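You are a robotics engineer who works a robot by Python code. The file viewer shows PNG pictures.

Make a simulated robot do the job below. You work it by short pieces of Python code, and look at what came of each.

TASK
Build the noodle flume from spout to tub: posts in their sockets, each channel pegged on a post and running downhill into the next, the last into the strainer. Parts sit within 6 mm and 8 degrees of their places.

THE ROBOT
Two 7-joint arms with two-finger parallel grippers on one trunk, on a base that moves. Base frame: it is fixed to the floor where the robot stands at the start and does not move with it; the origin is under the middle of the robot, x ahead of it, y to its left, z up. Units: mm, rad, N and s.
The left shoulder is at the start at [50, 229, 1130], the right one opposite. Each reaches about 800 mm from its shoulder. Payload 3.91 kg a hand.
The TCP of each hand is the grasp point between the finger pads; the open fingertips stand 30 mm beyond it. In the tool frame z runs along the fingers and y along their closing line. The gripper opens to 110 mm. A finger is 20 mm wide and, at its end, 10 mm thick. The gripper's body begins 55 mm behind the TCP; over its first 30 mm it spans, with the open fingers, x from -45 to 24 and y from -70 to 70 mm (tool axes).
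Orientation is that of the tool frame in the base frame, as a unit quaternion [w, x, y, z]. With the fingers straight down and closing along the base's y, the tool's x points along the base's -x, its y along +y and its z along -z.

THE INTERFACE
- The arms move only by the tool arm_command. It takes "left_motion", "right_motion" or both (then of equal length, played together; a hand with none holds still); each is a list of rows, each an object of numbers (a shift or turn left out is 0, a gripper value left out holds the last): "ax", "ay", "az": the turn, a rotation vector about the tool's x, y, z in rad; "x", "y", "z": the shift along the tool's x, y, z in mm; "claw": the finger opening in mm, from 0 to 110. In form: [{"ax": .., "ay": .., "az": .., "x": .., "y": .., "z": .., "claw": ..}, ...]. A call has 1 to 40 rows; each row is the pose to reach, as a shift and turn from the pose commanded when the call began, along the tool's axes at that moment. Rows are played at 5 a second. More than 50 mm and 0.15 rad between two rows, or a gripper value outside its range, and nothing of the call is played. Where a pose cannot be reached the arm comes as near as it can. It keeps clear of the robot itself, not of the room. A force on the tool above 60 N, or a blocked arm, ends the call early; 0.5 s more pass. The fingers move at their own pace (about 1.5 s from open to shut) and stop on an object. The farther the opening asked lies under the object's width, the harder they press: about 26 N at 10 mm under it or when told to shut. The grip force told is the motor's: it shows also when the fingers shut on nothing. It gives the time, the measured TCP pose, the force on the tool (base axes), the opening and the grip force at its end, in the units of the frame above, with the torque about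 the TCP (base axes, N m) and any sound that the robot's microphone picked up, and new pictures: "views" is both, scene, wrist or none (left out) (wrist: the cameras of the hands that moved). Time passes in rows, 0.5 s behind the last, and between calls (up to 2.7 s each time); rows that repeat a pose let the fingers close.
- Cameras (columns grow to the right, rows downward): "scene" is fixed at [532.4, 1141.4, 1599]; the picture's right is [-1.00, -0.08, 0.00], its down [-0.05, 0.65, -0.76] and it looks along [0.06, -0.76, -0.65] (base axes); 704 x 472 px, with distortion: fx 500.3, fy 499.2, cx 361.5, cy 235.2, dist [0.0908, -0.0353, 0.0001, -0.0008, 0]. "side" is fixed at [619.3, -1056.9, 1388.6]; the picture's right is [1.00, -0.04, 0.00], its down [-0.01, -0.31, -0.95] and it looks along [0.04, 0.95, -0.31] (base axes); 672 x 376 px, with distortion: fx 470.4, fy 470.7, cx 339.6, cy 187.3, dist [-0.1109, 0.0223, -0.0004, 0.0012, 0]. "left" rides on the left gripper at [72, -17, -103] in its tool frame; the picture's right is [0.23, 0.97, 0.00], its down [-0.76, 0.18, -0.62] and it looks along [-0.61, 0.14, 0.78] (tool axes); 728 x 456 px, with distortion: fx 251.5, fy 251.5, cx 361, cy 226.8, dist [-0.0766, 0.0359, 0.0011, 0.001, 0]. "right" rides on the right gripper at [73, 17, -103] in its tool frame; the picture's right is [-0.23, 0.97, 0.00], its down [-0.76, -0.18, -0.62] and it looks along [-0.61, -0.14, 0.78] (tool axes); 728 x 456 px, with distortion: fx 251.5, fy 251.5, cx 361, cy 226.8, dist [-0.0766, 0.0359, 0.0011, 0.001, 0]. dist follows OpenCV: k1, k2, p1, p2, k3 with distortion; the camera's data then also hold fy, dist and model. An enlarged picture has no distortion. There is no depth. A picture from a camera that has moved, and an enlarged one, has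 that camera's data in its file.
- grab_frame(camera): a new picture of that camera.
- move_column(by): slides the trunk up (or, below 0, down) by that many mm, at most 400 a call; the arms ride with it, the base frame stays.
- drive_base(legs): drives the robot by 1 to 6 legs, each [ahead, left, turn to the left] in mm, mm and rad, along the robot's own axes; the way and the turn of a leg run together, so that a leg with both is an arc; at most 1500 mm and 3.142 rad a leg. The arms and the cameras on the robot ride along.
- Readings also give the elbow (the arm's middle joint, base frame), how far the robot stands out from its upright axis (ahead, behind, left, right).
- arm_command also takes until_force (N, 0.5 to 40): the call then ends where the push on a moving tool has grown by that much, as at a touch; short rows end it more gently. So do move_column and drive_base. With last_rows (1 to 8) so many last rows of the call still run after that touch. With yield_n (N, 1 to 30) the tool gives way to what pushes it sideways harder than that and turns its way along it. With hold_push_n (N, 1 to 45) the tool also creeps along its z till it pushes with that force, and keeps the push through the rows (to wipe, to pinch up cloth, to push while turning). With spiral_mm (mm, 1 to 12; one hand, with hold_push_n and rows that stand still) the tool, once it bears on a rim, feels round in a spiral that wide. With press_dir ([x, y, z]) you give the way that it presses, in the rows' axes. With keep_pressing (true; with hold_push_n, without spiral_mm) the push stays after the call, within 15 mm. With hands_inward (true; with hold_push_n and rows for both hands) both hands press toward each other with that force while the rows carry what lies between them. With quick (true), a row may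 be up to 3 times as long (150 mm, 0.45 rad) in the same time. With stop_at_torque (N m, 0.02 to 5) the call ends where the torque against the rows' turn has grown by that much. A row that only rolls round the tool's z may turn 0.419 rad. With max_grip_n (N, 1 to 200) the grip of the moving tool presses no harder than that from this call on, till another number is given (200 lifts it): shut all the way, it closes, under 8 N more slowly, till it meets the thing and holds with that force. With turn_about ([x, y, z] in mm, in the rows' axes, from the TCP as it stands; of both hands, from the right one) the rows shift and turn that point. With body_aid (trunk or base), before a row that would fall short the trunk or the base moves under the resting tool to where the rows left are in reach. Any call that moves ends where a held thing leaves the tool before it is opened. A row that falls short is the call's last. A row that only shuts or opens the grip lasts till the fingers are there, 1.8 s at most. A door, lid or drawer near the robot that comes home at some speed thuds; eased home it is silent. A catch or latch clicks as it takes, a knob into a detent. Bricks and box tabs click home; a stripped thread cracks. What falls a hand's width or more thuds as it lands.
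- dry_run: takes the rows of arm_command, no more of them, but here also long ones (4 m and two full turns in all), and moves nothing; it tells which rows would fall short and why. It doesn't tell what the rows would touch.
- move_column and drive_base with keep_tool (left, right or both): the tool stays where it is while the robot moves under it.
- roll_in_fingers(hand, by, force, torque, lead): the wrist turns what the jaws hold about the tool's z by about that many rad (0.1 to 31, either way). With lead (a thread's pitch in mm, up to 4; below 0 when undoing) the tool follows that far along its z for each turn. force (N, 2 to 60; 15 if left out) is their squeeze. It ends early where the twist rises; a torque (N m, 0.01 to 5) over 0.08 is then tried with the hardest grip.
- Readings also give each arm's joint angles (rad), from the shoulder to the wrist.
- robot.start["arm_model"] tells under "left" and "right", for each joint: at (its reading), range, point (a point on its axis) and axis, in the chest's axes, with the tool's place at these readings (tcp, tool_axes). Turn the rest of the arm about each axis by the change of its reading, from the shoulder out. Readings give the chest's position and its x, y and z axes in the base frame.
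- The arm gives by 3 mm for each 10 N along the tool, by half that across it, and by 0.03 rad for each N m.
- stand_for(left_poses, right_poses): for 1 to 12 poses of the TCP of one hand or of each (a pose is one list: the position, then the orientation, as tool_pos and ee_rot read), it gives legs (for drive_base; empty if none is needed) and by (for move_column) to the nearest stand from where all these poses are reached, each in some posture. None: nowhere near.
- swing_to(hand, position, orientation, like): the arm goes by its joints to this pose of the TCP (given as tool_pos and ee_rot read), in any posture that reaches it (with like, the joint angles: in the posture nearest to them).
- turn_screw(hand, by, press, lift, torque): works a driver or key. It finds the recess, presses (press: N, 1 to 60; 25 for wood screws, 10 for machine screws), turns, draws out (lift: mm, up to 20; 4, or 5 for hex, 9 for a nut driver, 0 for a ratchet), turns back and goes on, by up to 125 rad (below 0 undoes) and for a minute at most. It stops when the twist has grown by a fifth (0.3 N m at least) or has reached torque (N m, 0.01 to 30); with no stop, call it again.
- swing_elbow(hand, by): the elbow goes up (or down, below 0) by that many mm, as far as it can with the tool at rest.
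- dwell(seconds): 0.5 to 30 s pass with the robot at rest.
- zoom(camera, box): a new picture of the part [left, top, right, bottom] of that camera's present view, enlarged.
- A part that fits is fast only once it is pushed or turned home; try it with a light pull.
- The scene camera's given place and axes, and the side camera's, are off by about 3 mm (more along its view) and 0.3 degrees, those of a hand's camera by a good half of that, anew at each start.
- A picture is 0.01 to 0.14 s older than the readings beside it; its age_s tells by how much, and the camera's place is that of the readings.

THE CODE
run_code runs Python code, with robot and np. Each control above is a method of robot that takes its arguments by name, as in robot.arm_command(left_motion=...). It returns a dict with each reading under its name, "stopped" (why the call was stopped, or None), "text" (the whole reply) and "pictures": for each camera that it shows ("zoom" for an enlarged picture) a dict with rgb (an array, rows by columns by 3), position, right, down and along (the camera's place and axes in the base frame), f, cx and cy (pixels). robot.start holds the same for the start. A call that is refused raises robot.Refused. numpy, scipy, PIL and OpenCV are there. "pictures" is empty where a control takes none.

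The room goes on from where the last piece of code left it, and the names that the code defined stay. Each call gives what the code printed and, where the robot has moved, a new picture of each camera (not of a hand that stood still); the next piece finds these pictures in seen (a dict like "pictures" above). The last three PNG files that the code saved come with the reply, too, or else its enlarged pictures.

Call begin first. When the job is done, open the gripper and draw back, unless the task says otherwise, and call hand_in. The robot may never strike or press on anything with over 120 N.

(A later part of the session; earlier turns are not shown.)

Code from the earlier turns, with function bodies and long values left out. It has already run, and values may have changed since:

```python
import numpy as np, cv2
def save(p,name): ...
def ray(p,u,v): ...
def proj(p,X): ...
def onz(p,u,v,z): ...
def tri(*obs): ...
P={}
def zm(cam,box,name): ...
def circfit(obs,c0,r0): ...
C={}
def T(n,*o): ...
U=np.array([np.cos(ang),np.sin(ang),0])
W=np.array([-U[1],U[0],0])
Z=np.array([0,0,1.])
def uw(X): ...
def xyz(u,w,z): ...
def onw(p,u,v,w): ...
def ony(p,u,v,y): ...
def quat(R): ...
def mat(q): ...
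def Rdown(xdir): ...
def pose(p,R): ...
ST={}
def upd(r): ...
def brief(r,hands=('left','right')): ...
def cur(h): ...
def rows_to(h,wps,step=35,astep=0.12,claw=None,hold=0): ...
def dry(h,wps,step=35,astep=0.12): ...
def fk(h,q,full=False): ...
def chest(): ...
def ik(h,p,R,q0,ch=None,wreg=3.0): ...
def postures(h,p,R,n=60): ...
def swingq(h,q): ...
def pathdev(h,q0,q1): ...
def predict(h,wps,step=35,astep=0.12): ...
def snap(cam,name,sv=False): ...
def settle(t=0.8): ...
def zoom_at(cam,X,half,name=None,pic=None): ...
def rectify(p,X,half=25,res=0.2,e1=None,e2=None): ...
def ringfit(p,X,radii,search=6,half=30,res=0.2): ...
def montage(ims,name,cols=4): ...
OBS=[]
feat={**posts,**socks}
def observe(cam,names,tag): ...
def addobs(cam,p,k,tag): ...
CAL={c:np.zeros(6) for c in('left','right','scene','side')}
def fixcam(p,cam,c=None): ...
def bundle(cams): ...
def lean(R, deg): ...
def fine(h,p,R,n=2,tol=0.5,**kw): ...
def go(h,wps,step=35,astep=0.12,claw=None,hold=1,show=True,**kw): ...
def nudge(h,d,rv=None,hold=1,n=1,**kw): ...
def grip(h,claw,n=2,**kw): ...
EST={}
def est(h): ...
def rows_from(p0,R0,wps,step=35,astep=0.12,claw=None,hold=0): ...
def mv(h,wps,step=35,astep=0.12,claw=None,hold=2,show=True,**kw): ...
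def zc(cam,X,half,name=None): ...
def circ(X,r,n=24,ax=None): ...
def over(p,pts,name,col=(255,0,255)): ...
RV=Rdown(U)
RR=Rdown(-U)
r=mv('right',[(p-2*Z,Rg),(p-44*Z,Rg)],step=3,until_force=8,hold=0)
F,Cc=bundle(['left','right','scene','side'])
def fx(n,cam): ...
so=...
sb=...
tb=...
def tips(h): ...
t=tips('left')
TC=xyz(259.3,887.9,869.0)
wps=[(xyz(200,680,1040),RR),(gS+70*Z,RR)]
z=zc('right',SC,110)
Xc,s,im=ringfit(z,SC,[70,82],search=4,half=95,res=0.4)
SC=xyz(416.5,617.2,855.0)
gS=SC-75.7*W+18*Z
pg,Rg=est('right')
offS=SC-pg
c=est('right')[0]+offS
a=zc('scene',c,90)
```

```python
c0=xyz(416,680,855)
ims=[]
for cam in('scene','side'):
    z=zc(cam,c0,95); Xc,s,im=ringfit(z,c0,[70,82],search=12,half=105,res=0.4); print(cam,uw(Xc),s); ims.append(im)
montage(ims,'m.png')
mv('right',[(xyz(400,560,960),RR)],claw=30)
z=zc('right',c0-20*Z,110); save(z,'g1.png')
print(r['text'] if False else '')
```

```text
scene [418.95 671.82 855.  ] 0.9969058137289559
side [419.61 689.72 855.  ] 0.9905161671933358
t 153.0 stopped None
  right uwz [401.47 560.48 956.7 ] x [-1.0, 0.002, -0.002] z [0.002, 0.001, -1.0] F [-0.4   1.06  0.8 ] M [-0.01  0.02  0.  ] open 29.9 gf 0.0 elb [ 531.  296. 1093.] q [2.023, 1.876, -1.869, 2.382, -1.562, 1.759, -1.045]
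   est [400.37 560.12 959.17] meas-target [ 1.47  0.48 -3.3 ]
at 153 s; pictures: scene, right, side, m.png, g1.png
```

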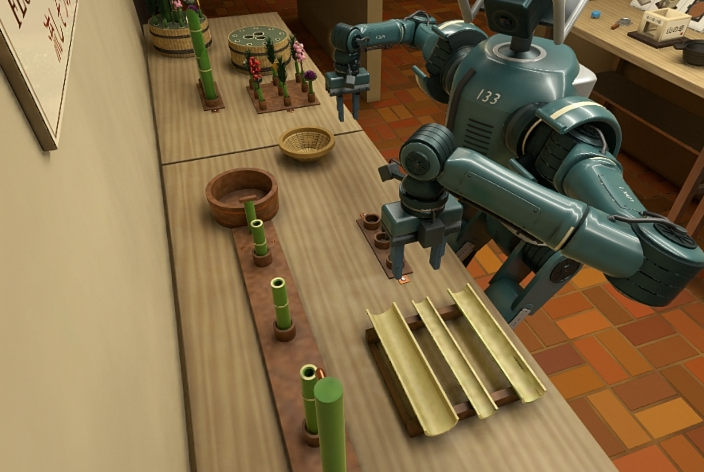

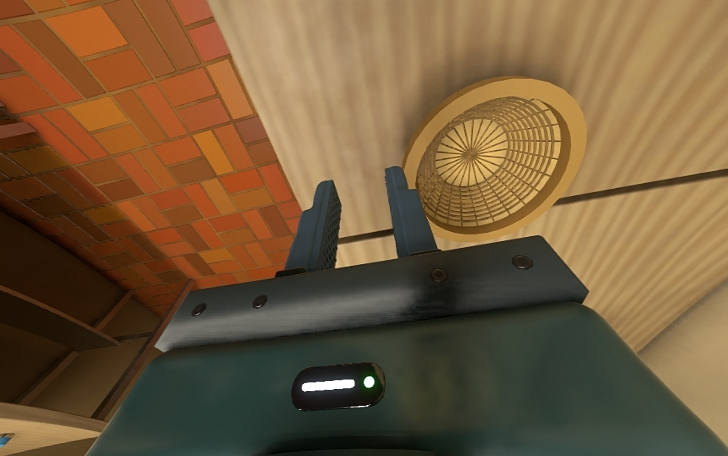

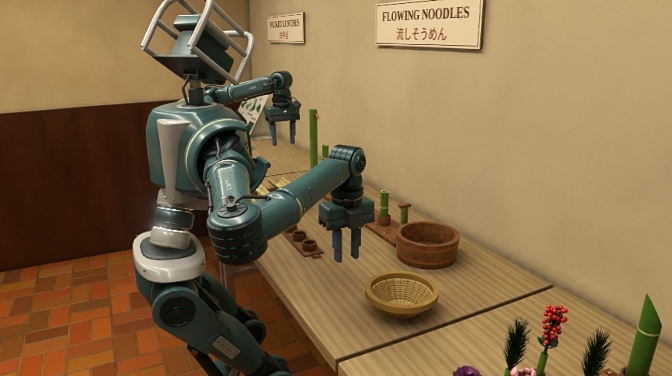

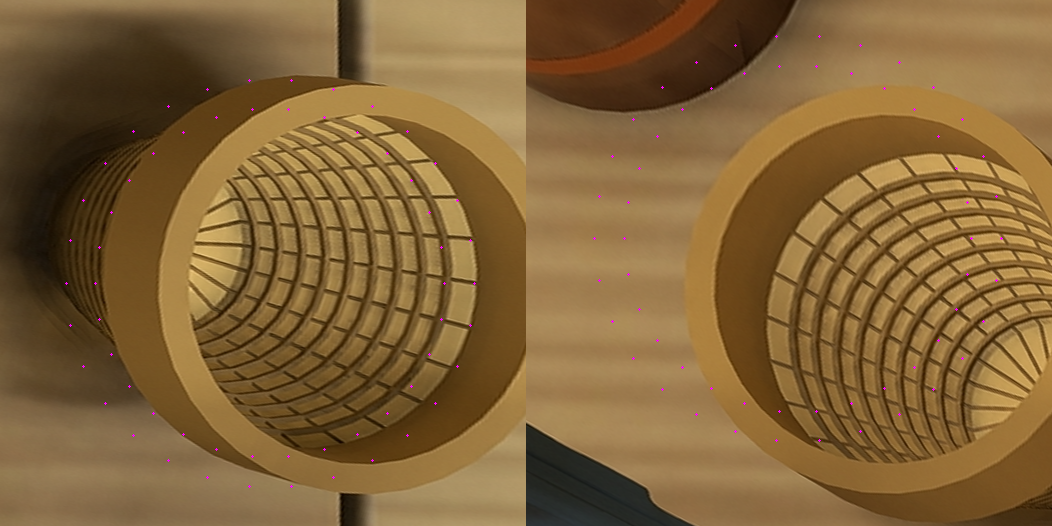

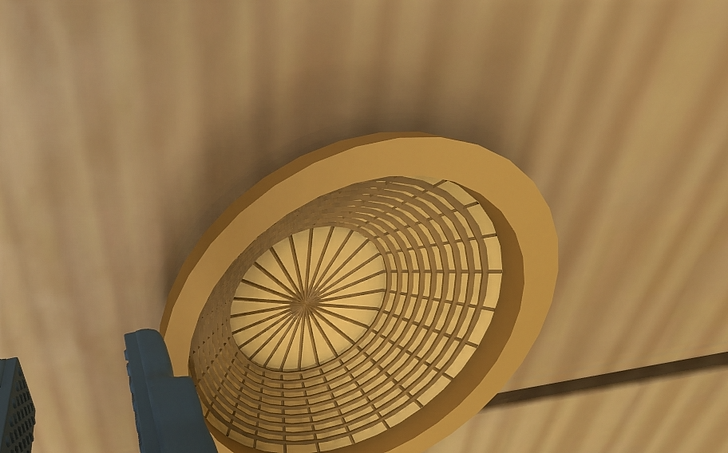

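```python
c0=xyz(457,669.5,855)
ims=[];est_c=[]
for cam in('scene','side','right'):
    z=zc(cam,c0,95); Xc,s,im=ringfit(z,c0,[70,82],search=4,half=95,res=0.4); print(cam,uw(Xc),s); ims.append(im); est_c.append(Xc)
montage(ims,'m.png')
SC=np.mean(est_c,0); gS=SC-75.7*W+18*Z
mv('right',[(gS+30*Z,RR)],step=20); mv('right',[(gS+17*Z,RR)],step=5)
def strpos():
    z=zc('scene',SC,95); Xc,s,im=ringfit(z,SC,[70,82],search=2,half=95,res=0.4); return uw(Xc-SC),s
print(strpos())
ims=[]
for dz in (13,10,7):
    mv('right',[(gS+dz*Z,RR)],step=1.5,show=False); d,s=strpos(); print('tip z',cur('right')[0][2]-30,d,s,uw(ST['right_ft_force']))
    ims.append(over(zc('side',gS-20*Z,40),[],None))
    if np.linalg.norm(d)>1.5: break
montage(ims,'g1.png',2)
```

```text
scene [456.17 669.4  855.  ] 0.9977724848635183
side [455.87 669.49 855.  ] 0.9955773283642015
right [456.93 670.7  855.  ] 0.9958543101712753
t 154.5 stopped None
  right uwz [457.48 594.3  902.5 ] x [-1.0, 0.002, 0.0] z [0.0, 0.0, -1.0] F [ 0.11 -0.49 -0.2 ] M [ 0.   -0.02  0.01] open 29.9 gf 0.0 elb [ 534.  305. 1099.] q [1.981, 1.836, -2.047, 2.138, -1.7, 1.562, -1.246]
   est [456.61 594.2  902.88] meas-target [ 1.15  0.14 -0.5 ]
t 155.6 stopped None
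  right uwz [456.88 594.68 890.3 ] x [-1.0, 0.002, -0.002] z [0.002, 0.001, -1.0] F [-0.02  0.45  1.5 ] M [ 0.02 -0.03  0.01] open 29.9 gf 0.0 elb [ 532.  305. 1100.] q [1.958, 1.833, -2.073, 2.138, -1.721, 1.517, -1.239]
   est [456.46 594.29 890.08] meas-target [0.56 0.52 0.3 ]
(array([-0.17, -0.48,  0.  ]), np.float64(0.9979804564723201))
tip z 855.4 [-0.17 -0.47  0.  ] 0.9978990551689558 [ 0.16 -0.62  0.3 ]
tip z 853.2 [-0.16 -0.47  0.  ] 0.9980479019452146 [ 0.96 -0.54  0.5 ]
tip z 850.8 [-0.17 -0.48  0.  ] 0.9979271557511159 [ 0.46 -0.21  0.2 ]
at 159 s; pictures: scene, right, side, m.png, g1.png
```

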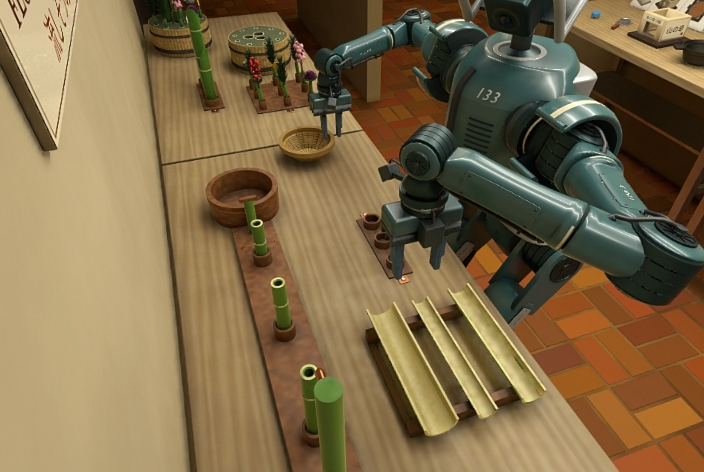

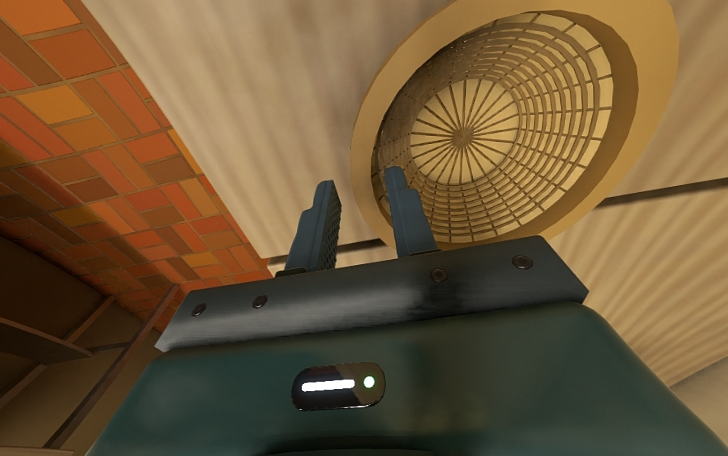

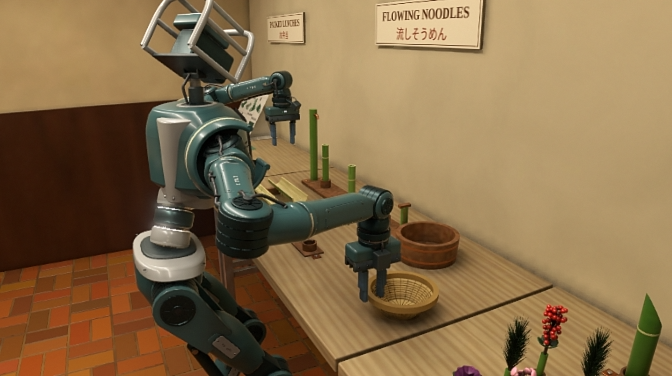

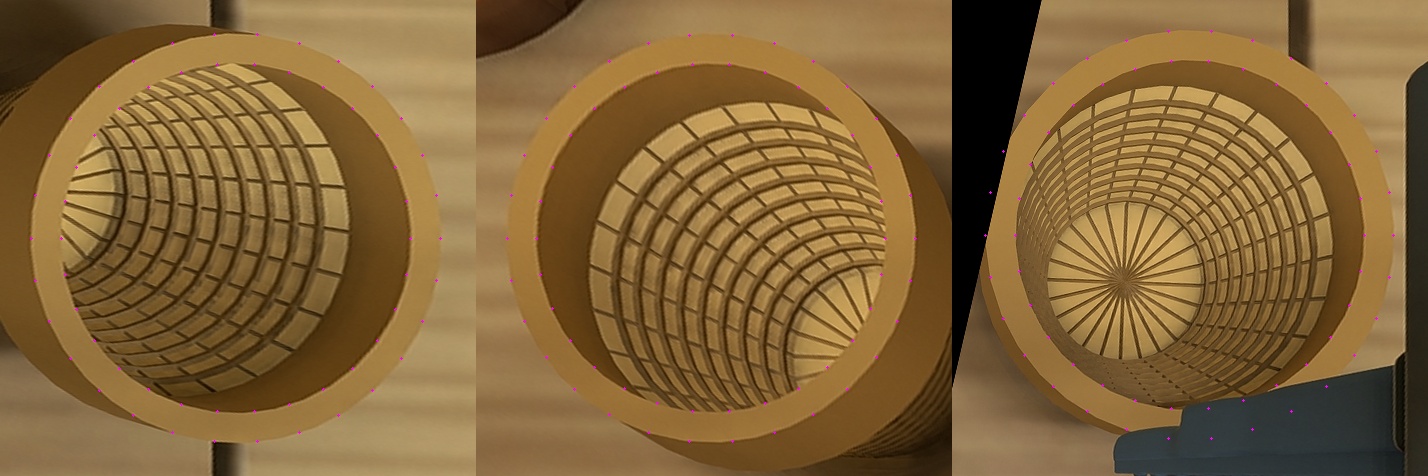

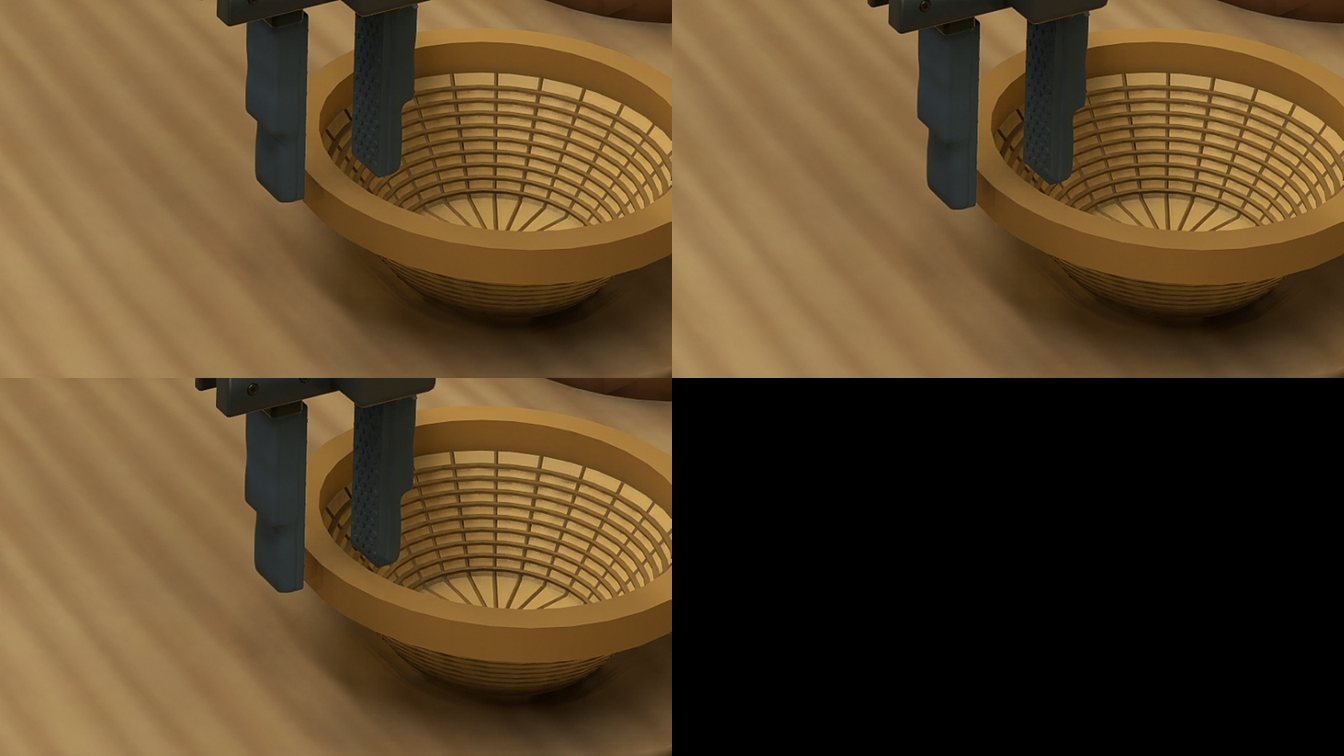

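```python
ims=[]
for dz in (5,3,1.5,0):
    mv('right',[(gS+dz*Z,RR)],step=1.0,show=False); d,s=strpos(); print('tip z',cur('right')[0][2]-30,d,s,uw(ST['right_ft_force']))
    ims.append(over(zc('side',gS-20*Z,40),[],None))
    if np.linalg.norm(d)>1.2: break
montage(ims,'g1.png',2)
```

```text
tip z 848.2 [-0.17 -0.45  0.  ] 0.997937399577127 [0.4  0.15 0.3 ]
tip z 845.4 [-0.15 -0.46  0.  ] 0.9980333416994496 [-0.14  0.17  0.9 ]
tip z 843.7 [-0.16 -0.46  0.  ] 0.9979118979853383 [0.48 0.33 0.3 ]
tip z 843.3 [-0.15 -0.45  0.  ] 0.9980200425169092 [0.02 0.76 0.3 ]
at 163 s; pictures: scene, right, side, g1.png
```

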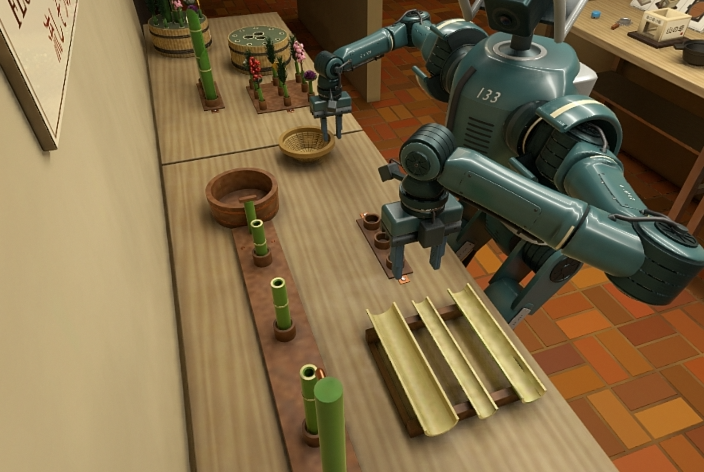

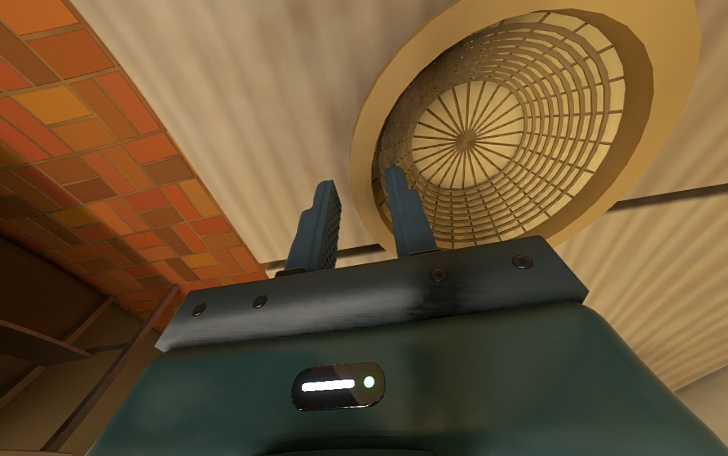

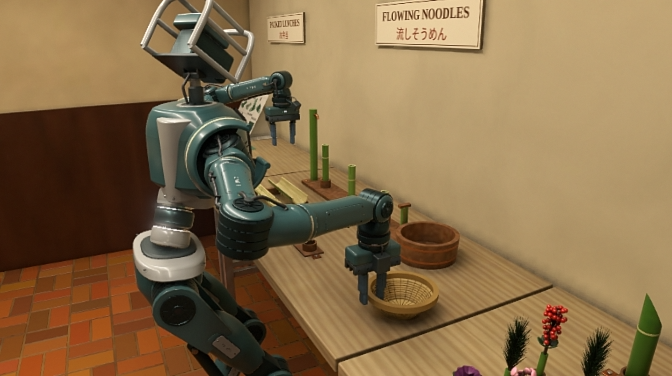

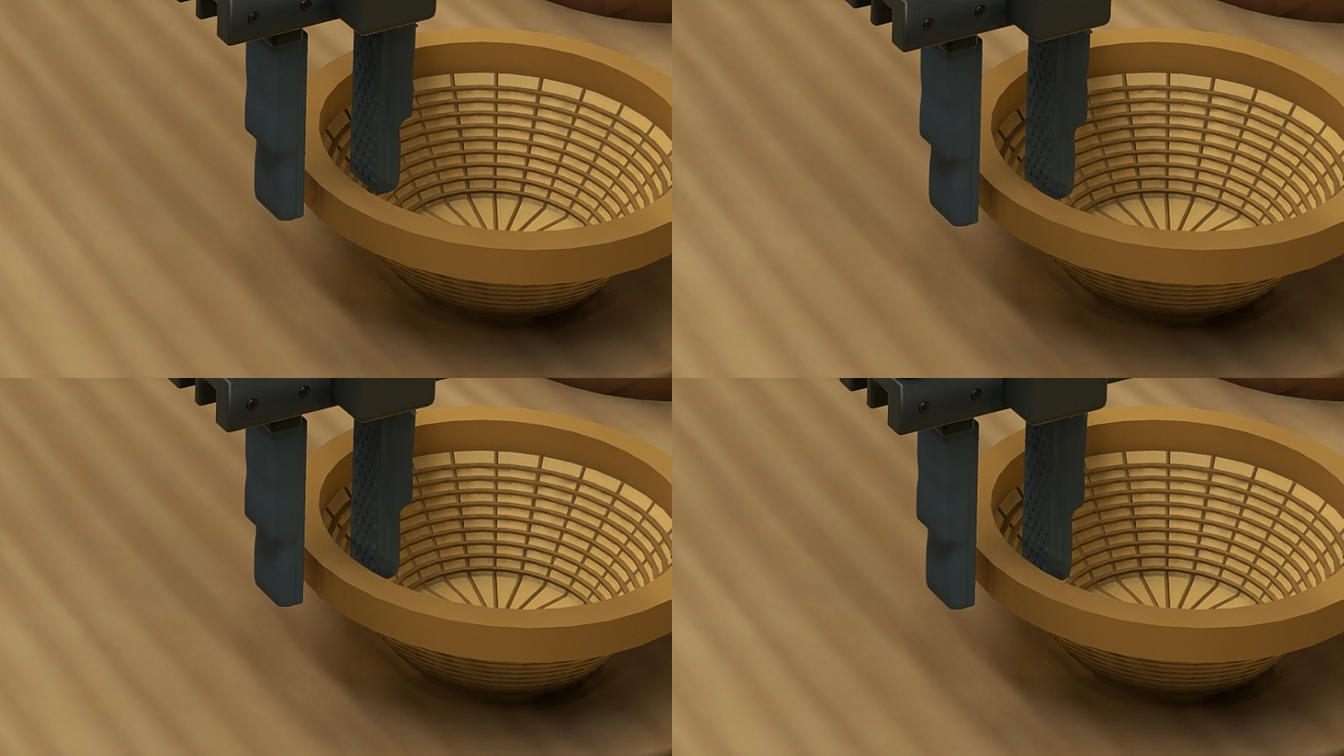

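```python
grip('right',20); print(strpos()); grip('right',13); print(strpos()); grip('right',0,n=3); print(strpos())
if ST['right_opening']>7:
    pg,Rg=est('right'); offS=SC-0.45*W-0.15*U-pg
    mv('right',[(pg+25*Z,Rg)],step=4); settle(); brief(ST,('right',))
    c=est('right')[0]+offS
    a=zc('side',c,90); over(a,[circ(c,82,48)],'g2')
    a=zc('scene',c,90); over(a,[circ(c,82,48)],'g3')
```

```text
t 163.5 stopped None
  right uwz [456.59 594.05 873.3 ] x [-1.0, 0.004, 0.002] z [-0.002, -0.001, -1.0] F [ 0.72 -0.11  0.  ] M [-0.01  0.02 -0.03] open 20.2 gf 0.0 elb [ 535.  307. 1097.] q [1.976, 1.829, -2.147, 2.126, -1.752, 1.471, -1.237]
(array([-0.15, -0.47,  0.  ]), np.float64(0.9980729345059294))
t 164.3 stopped None
  right uwz [454.92 593.26 872.9 ] x [-1.0, 0.004, 0.002] z [-0.002, -0.001, -1.0] F [ 0.54 -0.02  0.4 ] M [ 0.01 -0.05 -0.01] open 13.1 gf 0.0 elb [ 535.  307. 1097.] q [1.974, 1.827, -2.149, 2.126, -1.754, 1.466, -1.237]
(array([-0.25, -0.78,  0.  ]), np.float64(0.9978882258822075))
t 165.3 stopped None
  right uwz [455.31 593.64 875.  ] x [-1.0, 0.002, 0.0] z [0.0, 0.0, -1.0] F [-1.13  0.18  1.1 ] M [ 0.05 -0.04  0.02] open 8.4 gf 26.4 elb [ 535.  307. 1097.] q [1.974, 1.829, -2.147, 2.126, -1.752, 1.468, -1.237]
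(array([-3.23, -2.18,  0.  ]), np.float64(0.997834518714803))
t 167.2 stopped None
  right uwz [456.36 594.26 896.4 ] x [-1.0, 0.002, 0.002] z [-0.002, -0.004, -1.0] F [-0.04 -0.09 -0.9 ] M [-0.04 -0.    0.01] open 8.4 gf 25.8 elb [ 537.  305. 1098.] q [1.986, 1.838, -2.066, 2.138, -1.709, 1.553, -1.243]
   est [456.38 594.15 897.66] meas-target [-0.02  0.15 -1.68]
t 168.0 stopped None
  right uwz [456.4  594.35 896.3 ] x [-1.0, 0.002, 0.002] z [-0.002, -0.004, -1.0] F [-0.55  0.25 -0.3 ] M [-0.08  0.01 -0.01] open 8.4 gf 25.9 elb [ 537.  305. 1098.] q [1.986, 1.836, -2.066, 2.138, -1.709, 1.553, -1.243]
at 168 s; pictures: scene, right, side, g2.png, g3.png
```

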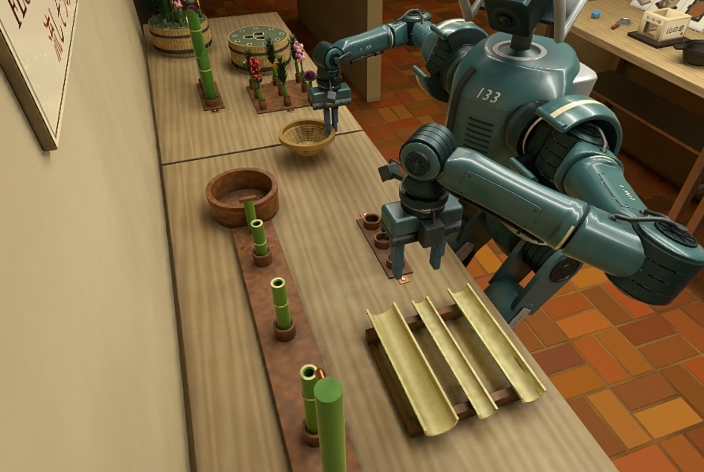

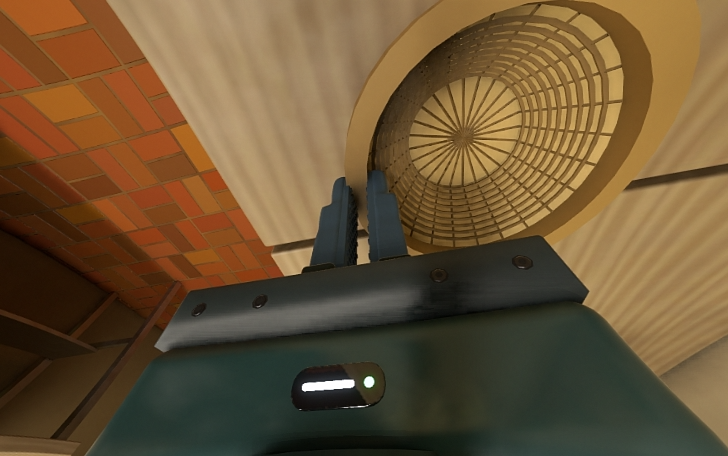

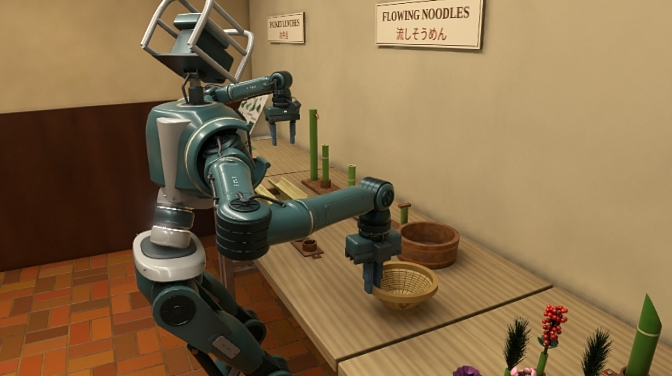

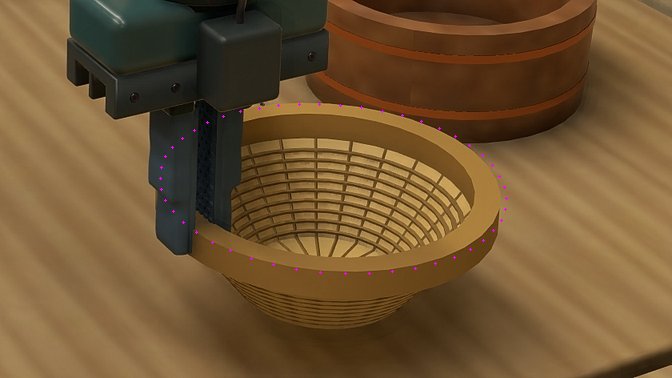

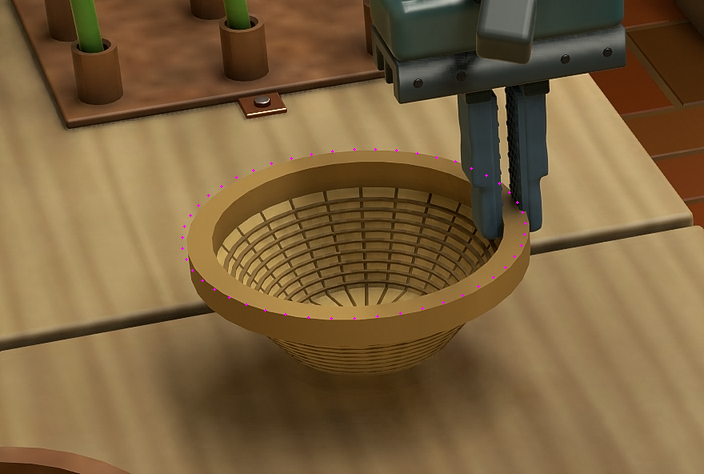

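```python
offS=offS-2.5*U-1.5*W
p=est('right')[0]
above=TC+(57+22)*Z-offS
mv('right',[(np.r_[p[:2],above[2]],Rg),(above,Rg)],step=14)
settle()
c=est('right')[0]+offS
obs=[];ims=[]
for cam in('scene','side'):
    z=zc(cam,c,95); Xc,s,im=ringfit(z,c,[70,82],search=4,half=95,res=0.4); print(cam,uw(Xc),s); ims.append(im); obs.append((z,*proj(z,Xc)[0]))
X,e=tri(*obs); print(uw(X),e,uw(c)); montage(ims,'m.png')
```

```text
t 173.9 stopped None
  right uwz [261.64 813.12 966.7 ] x [-1.0, -0.0, -0.003] z [0.003, 0.002, -1.0] F [-0.44 -0.24 -1.4 ] M [-0.05  0.01  0.  ] open 8.4 gf 25.6 elb [ 443.  578. 1197.] q [1.874, 0.815, -1.929, 1.599, -1.37, 1.435, -0.841]
   est [261.82 813.61 966.39] meas-target [-0.37 -0.98  0.62]
scene [259.   887.33 948.31] 1.000637631031211
side [260.   887.3  948.31] 0.9864719422538861
[259.65 887.48 948.03] [0.16 0.16] [259.11 887.41 948.31]
at 175 s; pictures: scene, right, side, m.png
```

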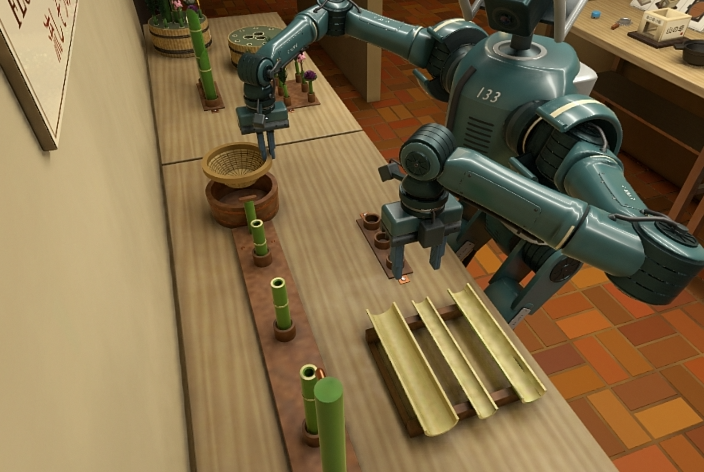

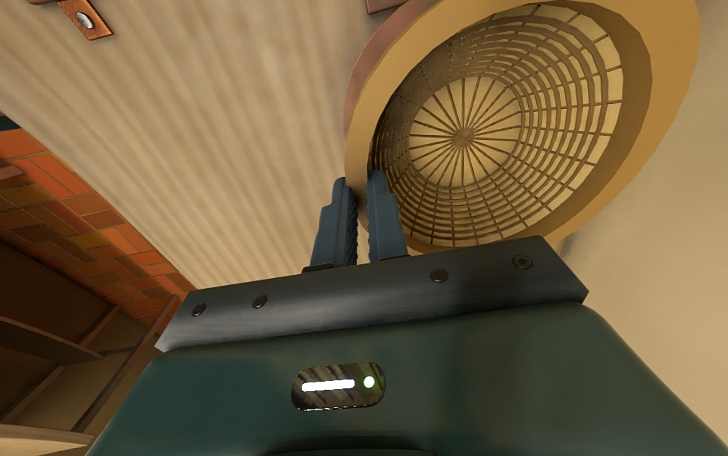

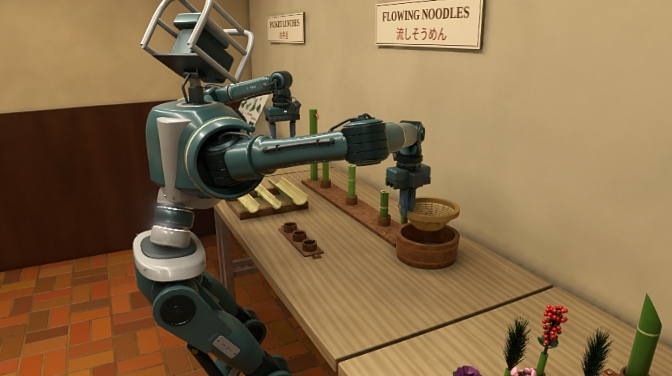

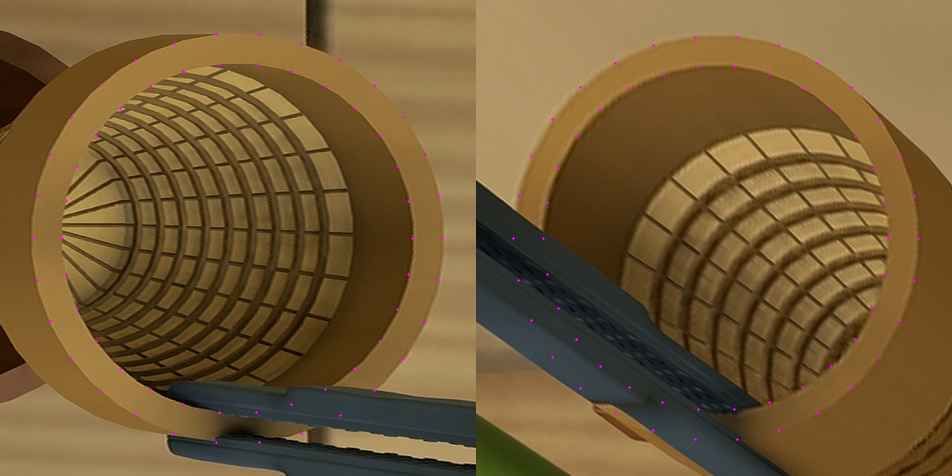

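```python
offS=X-est('right')[0]
mv('right',[(TC+22*Z-offS,Rg)],step=6)
mv('right',[(TC+11*Z-offS,Rg)],step=1,until_force=2.5,hold=0)
settle(); brief(ST,('right',)); c=cur('right')[0]+offS; print('rim top',uw(c))
a=zc('side',c,75); over(a,[],'g2')
a=zc('scene',c,75); over(a,[],'g3')
```

```text
t 177.2 stopped None
  right uwz [261.48 814.95 909.9 ] x [-1.0, -0.0, -0.003] z [0.003, 0.002, -1.0] F [ 1.13 -0.18 -1.3 ] M [-0.04 -0.   -0.02] open 8.4 gf 25.9 elb [ 443.  582. 1170.] q [1.768, 0.808, -1.957, 1.595, -1.442, 1.328, -0.827]
   est [261.47 814.34 909.54] meas-target [0.   0.92 0.54]
t 180.2 stopped stopped in row 12 (right hand): the force on the tool changed by as much as was asked; the commanded pose now lies on the row's line, as far along as the tool got
  right uwz [259.89 813.14 902.2 ] x [-1.0, 0.002, 0.002] z [-0.002, 0.006, -1.0] F [0.43 0.46 0.3 ] M [0.02 0.04 0.05] open 8.4 gf 26.1 elb [ 441.  583. 1166.] q [1.749, 0.808, -1.958, 1.593, -1.45, 1.309, -0.827]
   est [259.89 813.14 902.2 ] meas-target [-1.58 -0.89  3.84]
    ["stopped in row 12 (right hand): the force on the tool changed by as much as was asked; the commanded pose now lies on the row's line, as far along as the tool got"]
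t 180.9 stopped None
  right uwz [259.89 813.14 902.2 ] x [-1.0, 0.002, 0.002] z [-0.002, 0.006, -1.0] F [-0.64 -0.7   1.1 ] M [-0.02 -0.    0.  ] open 8.4 gf 25.8 elb [ 441.  583. 1166.] q [1.749, 0.808, -1.958, 1.593, -1.45, 1.309, -0.827]
rim top [257.72 887.01 883.84]
at 181 s; pictures: scene, right, side, g2.png, g3.png
```

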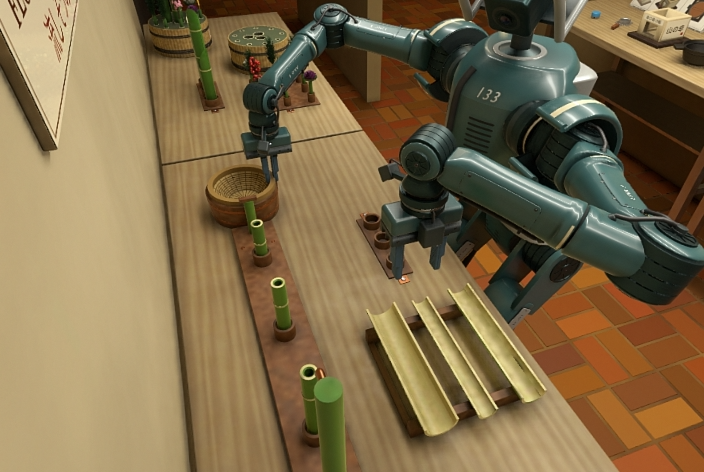

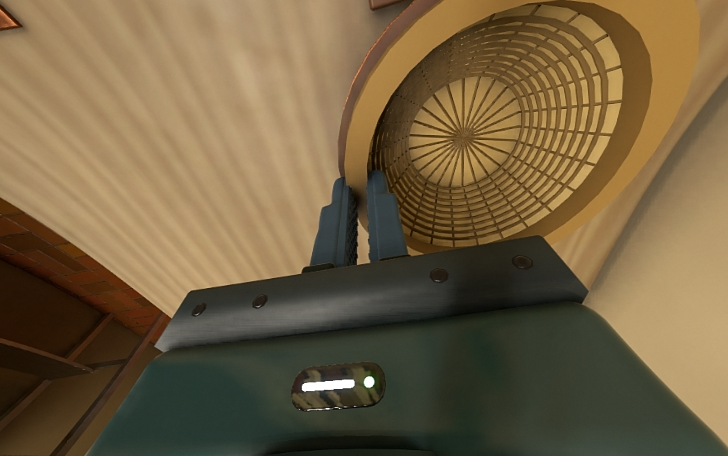

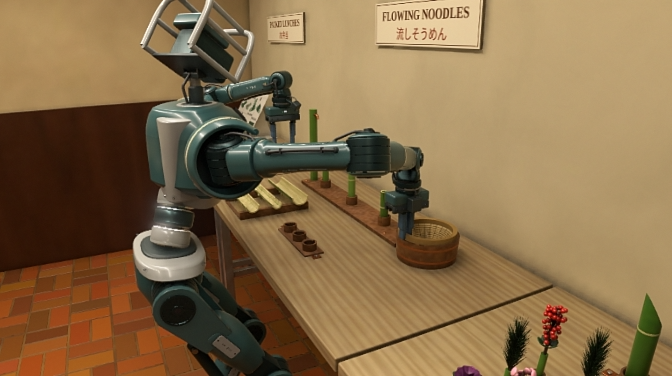

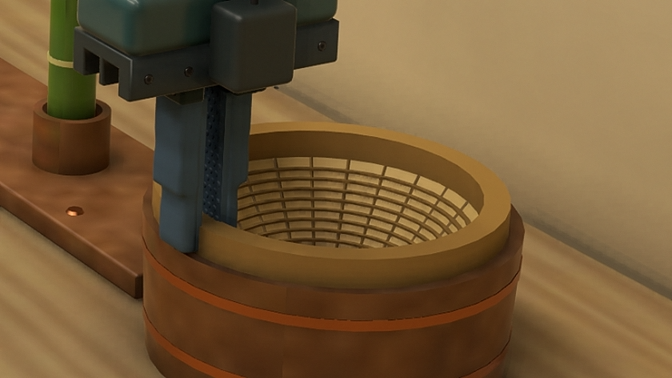

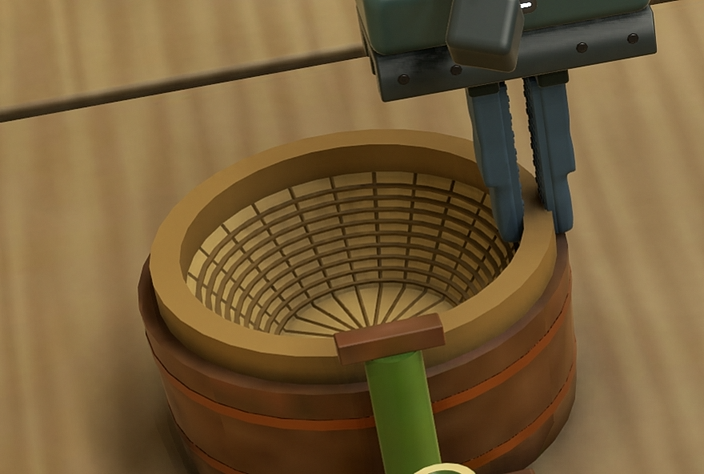

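```python
grip('right',16); grip('right',30)
p,Rg=est('right'); mv('right',[(p+25*Z,Rg)],step=5); mv('right',[(p+90*Z,Rg),(xyz(280,680,1020),RR)],step=25)
c=TC+14*Z; obs=[]
for cam in('scene','side'):
    z=zc(cam,c,95); Xc,s,im=ringfit(z,c,[70,82],search=4,half=95,res=0.4); obs.append((z,*proj(z,Xc)[0]))
X,e=tri(*obs); print('strainer',uw(X),e,'tub',uw(TC))
e3,a1,a2=fx('e3','scene'),fx('a1','side'),fx('a2','left')
T('M_far_near',(e3,602,321),(a1,88,93),(a2,582,24))
T('M_far_wall',(e3,539,344),(a1,154,84),(a2,552,113))
T('M_lo_near',(e3,390,24),(a1,201,218),(a2,147,127))
T('M_lo_wall',(e3,336,40),(a1,275,205),(a2,151,203))
T('N_far_near',(e3,468,373),(a1,224,82),(a2,520,193))
T('N_far_wall',(e3,419,391),(a1,273,75),(a2,504,241))
T('N_lo_near',(e3,276,61),(a1,353,202),(a2,154,269))
T('N_lo_wall',(e3,235,73),(a1,406,194),(a2,157,309))
T('W_far_near',(e3,359,402),(a1,327,51),(a2,498,301))
T('W_far_wall',(e3,269,435),(a1,406,40),(a2,475,369))
T('W_lo_near',(e3,182,77),(a2,162,363))
T('W_lo_wall',(e3,107,97),(a2,166,420))
for k in 'NMW':
    f=(C[k+'_far_near']+C[k+'_far_wall'])/2; l=(C[k+'_lo_near']+C[k+'_lo_wall'])/2; print(k,uw(f),uw(l))
d3,d2=fx('d3','scene'),fx('d2','side')
for a,b in [((382,208),(236,71)),((291,226),(283,62)),((385,221),(226,65)),((295,239),(273,56))]: print('bar',uw(tri((d3,*a),(d2,*b))[0]))
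print('tip',uw(tri((fx('c2','scene'),340,98),(fx('a3','side'),228,56))[0]),'spout post',uw(tri((fx('c2','scene'),386,159),(fx('a3','side'),214.5,27))[0]))
```

```text
t 181.8 stopped None
  right uwz [259.89 813.14 902.2 ] x [-1.0, 0.002, 0.002] z [-0.002, 0.006, -1.0] F [ 0.61 -0.6  -0.1 ] M [-0.03  0.03  0.  ] open 16.5 gf 0.0 elb [ 441.  583. 1166.] q [1.749, 0.808, -1.958, 1.593, -1.45, 1.309, -0.827]
t 182.6 stopped None
  right uwz [259.89 813.14 902.2 ] x [-1.0, 0.002, 0.002] z [-0.002, 0.006, -1.0] F [-1.39  0.08  0.8 ] M [ 0.    0.   -0.01] open 30.3 gf 0.1 elb [ 441.  583. 1166.] q [1.749, 0.808, -1.958, 1.593, -1.45, 1.309, -0.827]
t 184.4 stopped None
  right uwz [261.29 814.05 926.8 ] x [-1.0, 0.002, 0.002] z [-0.002, 0.006, -1.0] F [0.6  0.61 0.8 ] M [ 0.01  0.02 -0.02] open 30.3 gf 0.1 elb [ 446.  584. 1175.] q [1.789, 0.815, -1.936, 1.599, -1.426, 1.363, -0.833]
   est [260.59 813.6  927.  ] meas-target [ 1.4  0.9 -0.4]
t 186.6 stopped None
  right uwz [ 282.92  678.39 1019.5 ] x [-1.0, -0.0, 0.002] z [-0.002, -0.004, -1.0] F [ 0.65  0.47 -0.2 ] M [ 0.02 -0.02  0.02] open 30.3 gf 0.0 elb [ 512.  483. 1192.] q [2.035, 1.176, -1.84, 2.124, -1.333, 1.618, -0.644]
   est [ 281.46  679.19 1019.75] meas-target [ 2.92 -1.61 -0.5 ]
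strainer [258.86 887.02 882.54] [0.09 0.09] tub [259.3 887.9 869. ]
M_far_near [268.9  642.64 849.42] [0.16 0.94 1.  ]
M_far_wall [308.91 660.75 848.95] [0.3  0.81 0.79]
M_lo_near [376.11 404.75 849.49] [0.76 0.79 0.52]
M_lo_wall [416.42 423.53 849.6 ] [1.11 0.51 1.06]
N_far_near [351.86 679.85 843.64] [0.39 0.76 0.67]
N_far_wall [381.78 693.31 843.4 ] [0.76 1.76 1.42]
N_lo_near [459.12 442.8  844.04] [0.63 0.24 0.48]
N_lo_wall [488.24 456.38 843.52] [0.5  0.96 0.51]
W_far_near [418.17 710.15 855.34] [0.18 0.29 0.31]
W_far_wall [469.78 733.64 855.18] [0.77 0.45 0.9 ]
W_lo_near [525.51 473.3  854.96] [0.24 0.24]
W_lo_wall [575.66 496.53 855.59] [0.47 0.47]
N [-474.48  617.11  843.52] [-214.51  616.84  843.78]
M [-474.79  531.74  849.19] [-214.1   531.69  849.54]
W [-474.87  701.96  855.26] [-215.01  701.47  855.27]
bar [149.46 868.07 914.52]
bar [148.81 907.15 914.57]
bar [138.01 868.35 915.19]
bar [137.56 907.02 915.3 ]
tip [-468.25  888.04 1074.1 ] spout post [-512.85  887.   1107.44]
at 187 s; pictures: scene, right, side, 329_zoom.png, 331_zoom.png
```

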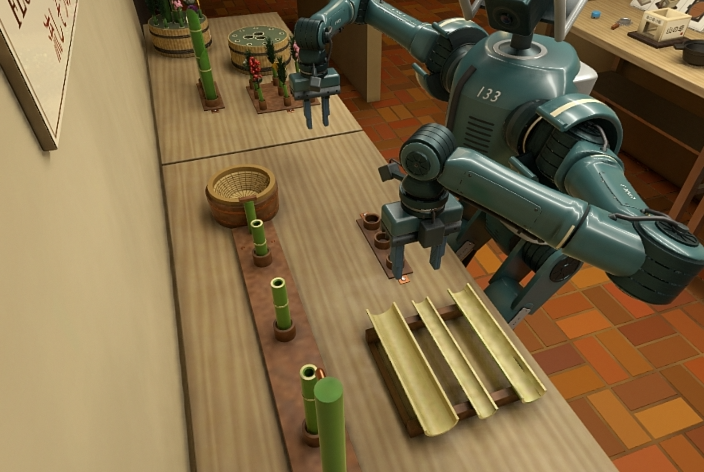

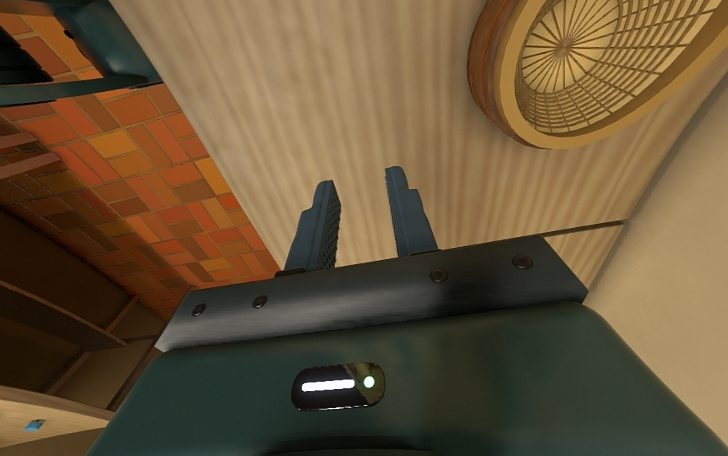

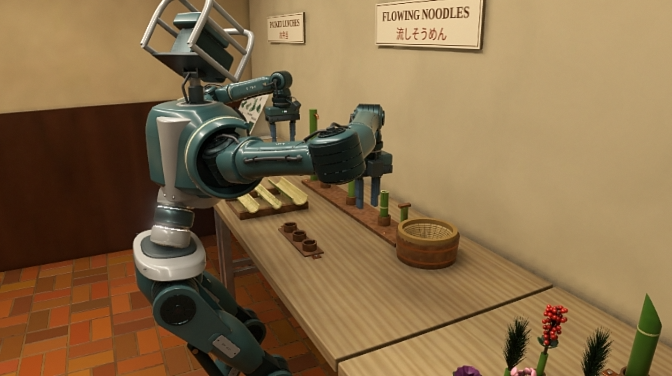

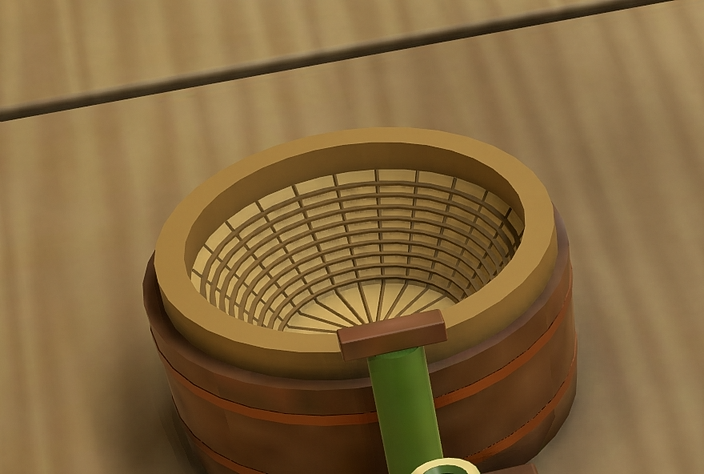

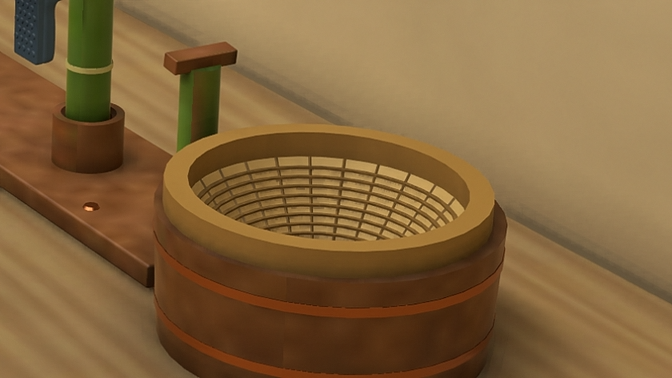

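```python
r=upd(robot.drive_base(legs=[[0,-120,0]])); EST.clear(); brief(r); print(uw(r['chest position']),r['robot x, y, heading'])
CH=dict(W=dict(c=xyz(-344.9,701.7,855.3),R=30),M=dict(c=xyz(-344.5,531.7,849.3),R=24),N=dict(c=xyz(-344.5,617,843.6),R=18))
q=ST['left_joint angles']
for p,R in [((-345,702,863),RV),((-345,532,857),RV),((-345,617,851),RV),((96,887,960),lean(RV,7)),((96,887,1000),lean(RV,7)),((-121,887,1000),lean(RV,7)),((-338,887,1040),lean(RV,7))]:
    print(p,ik('left',xyz(*p),R,q))
mv('left',[(CH['W']['c']+90*Z,RV)],claw=80)
```

```text
t 188.4 stopped None
  left uwz [-183.62  679.83 1058.2 ] x [1.0, 0.0, 0.001] z [0.001, 0.006, -1.0] F [ 0.28 -0.35 -0.1 ] M [-0.01  0.04  0.  ] open 55.0 gf 0.0 elb [-392.  476. 1173.] q [1.904, 1.236, -1.557, 2.07, -1.314, 1.801, -0.702]
  right uwz [ 402.22  678.88 1019.6 ] x [-1.0, -0.0, 0.002] z [-0.002, -0.004, -1.0] F [ 0.29 -0.57 -0.3 ] M [-0.01  0.02  0.02] open 30.3 gf 0.1 elb [ 628.  484. 1192.] q [2.035, 1.175, -1.84, 2.122, -1.332, 1.618, -0.646]
[ 120.44  311.77 1134.  ] [334.8, 18.9, 0.424]
(-345, 702, 863) (array([ 1.58,  1.45, -1.84,  1.75, -1.62,  1.32, -1.26]), 0.05118544292355301, array([-413.72,  419.33, 1128.95]))
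(-345, 532, 857) (array([ 1.6 ,  2.02, -1.92,  2.23, -1.78,  1.33, -1.33]), 0.08698496753389773, array([-395.88,  245.66, 1122.89]))
(-345, 617, 851) (array([ 1.6 ,  1.72, -1.91,  2.01, -1.71,  1.29, -1.25]), 0.062501763265099, array([-417.91,  338.15, 1126.39]))
(96, 887, 960) (array([ 1.66,  0.01, -1.7 ,  0.86, -1.5 ,  1.62, -0.73]), 0.20514223845880108, array([ -91.14,  671.88, 1157.76]))
(96, 887, 1000) (array([ 1.72,  0.  , -1.68,  0.83, -1.47,  1.68, -0.75]), 0.2169100126824181, array([ -88.6 ,  669.47, 1178.21]))
(-121, 887, 1000) (array([ 1.74,  0.57, -1.69,  1.19, -1.53,  1.67, -0.95]), 0.10254206861837678, array([-256.94,  631.94, 1177.42]))
(-338, 887, 1040) (array([ 1.82,  0.79, -1.73,  0.86, -1.58,  1.71, -1.52]), 0.20791128420254348, array([-314.34,  588.9 , 1187.49]))
t 190.5 stopped None
  left uwz [-344.67  700.84  944.5 ] x [1.0, -0.002, -0.003] z [-0.003, -0.007, -1.0] F [ 0.25  0.55 -0.7 ] M [-0.04  0.02  0.03] open 80.2 gf 0.0 elb [-415.  409. 1138.] q [1.649, 1.487, -1.653, 1.782, -1.566, 1.571, -1.272]
   est [-344.78  701.27  944.9 ] meas-target [ 0.23 -0.86 -0.8 ]
at 190 s; pictures: scene, right, left, side
```

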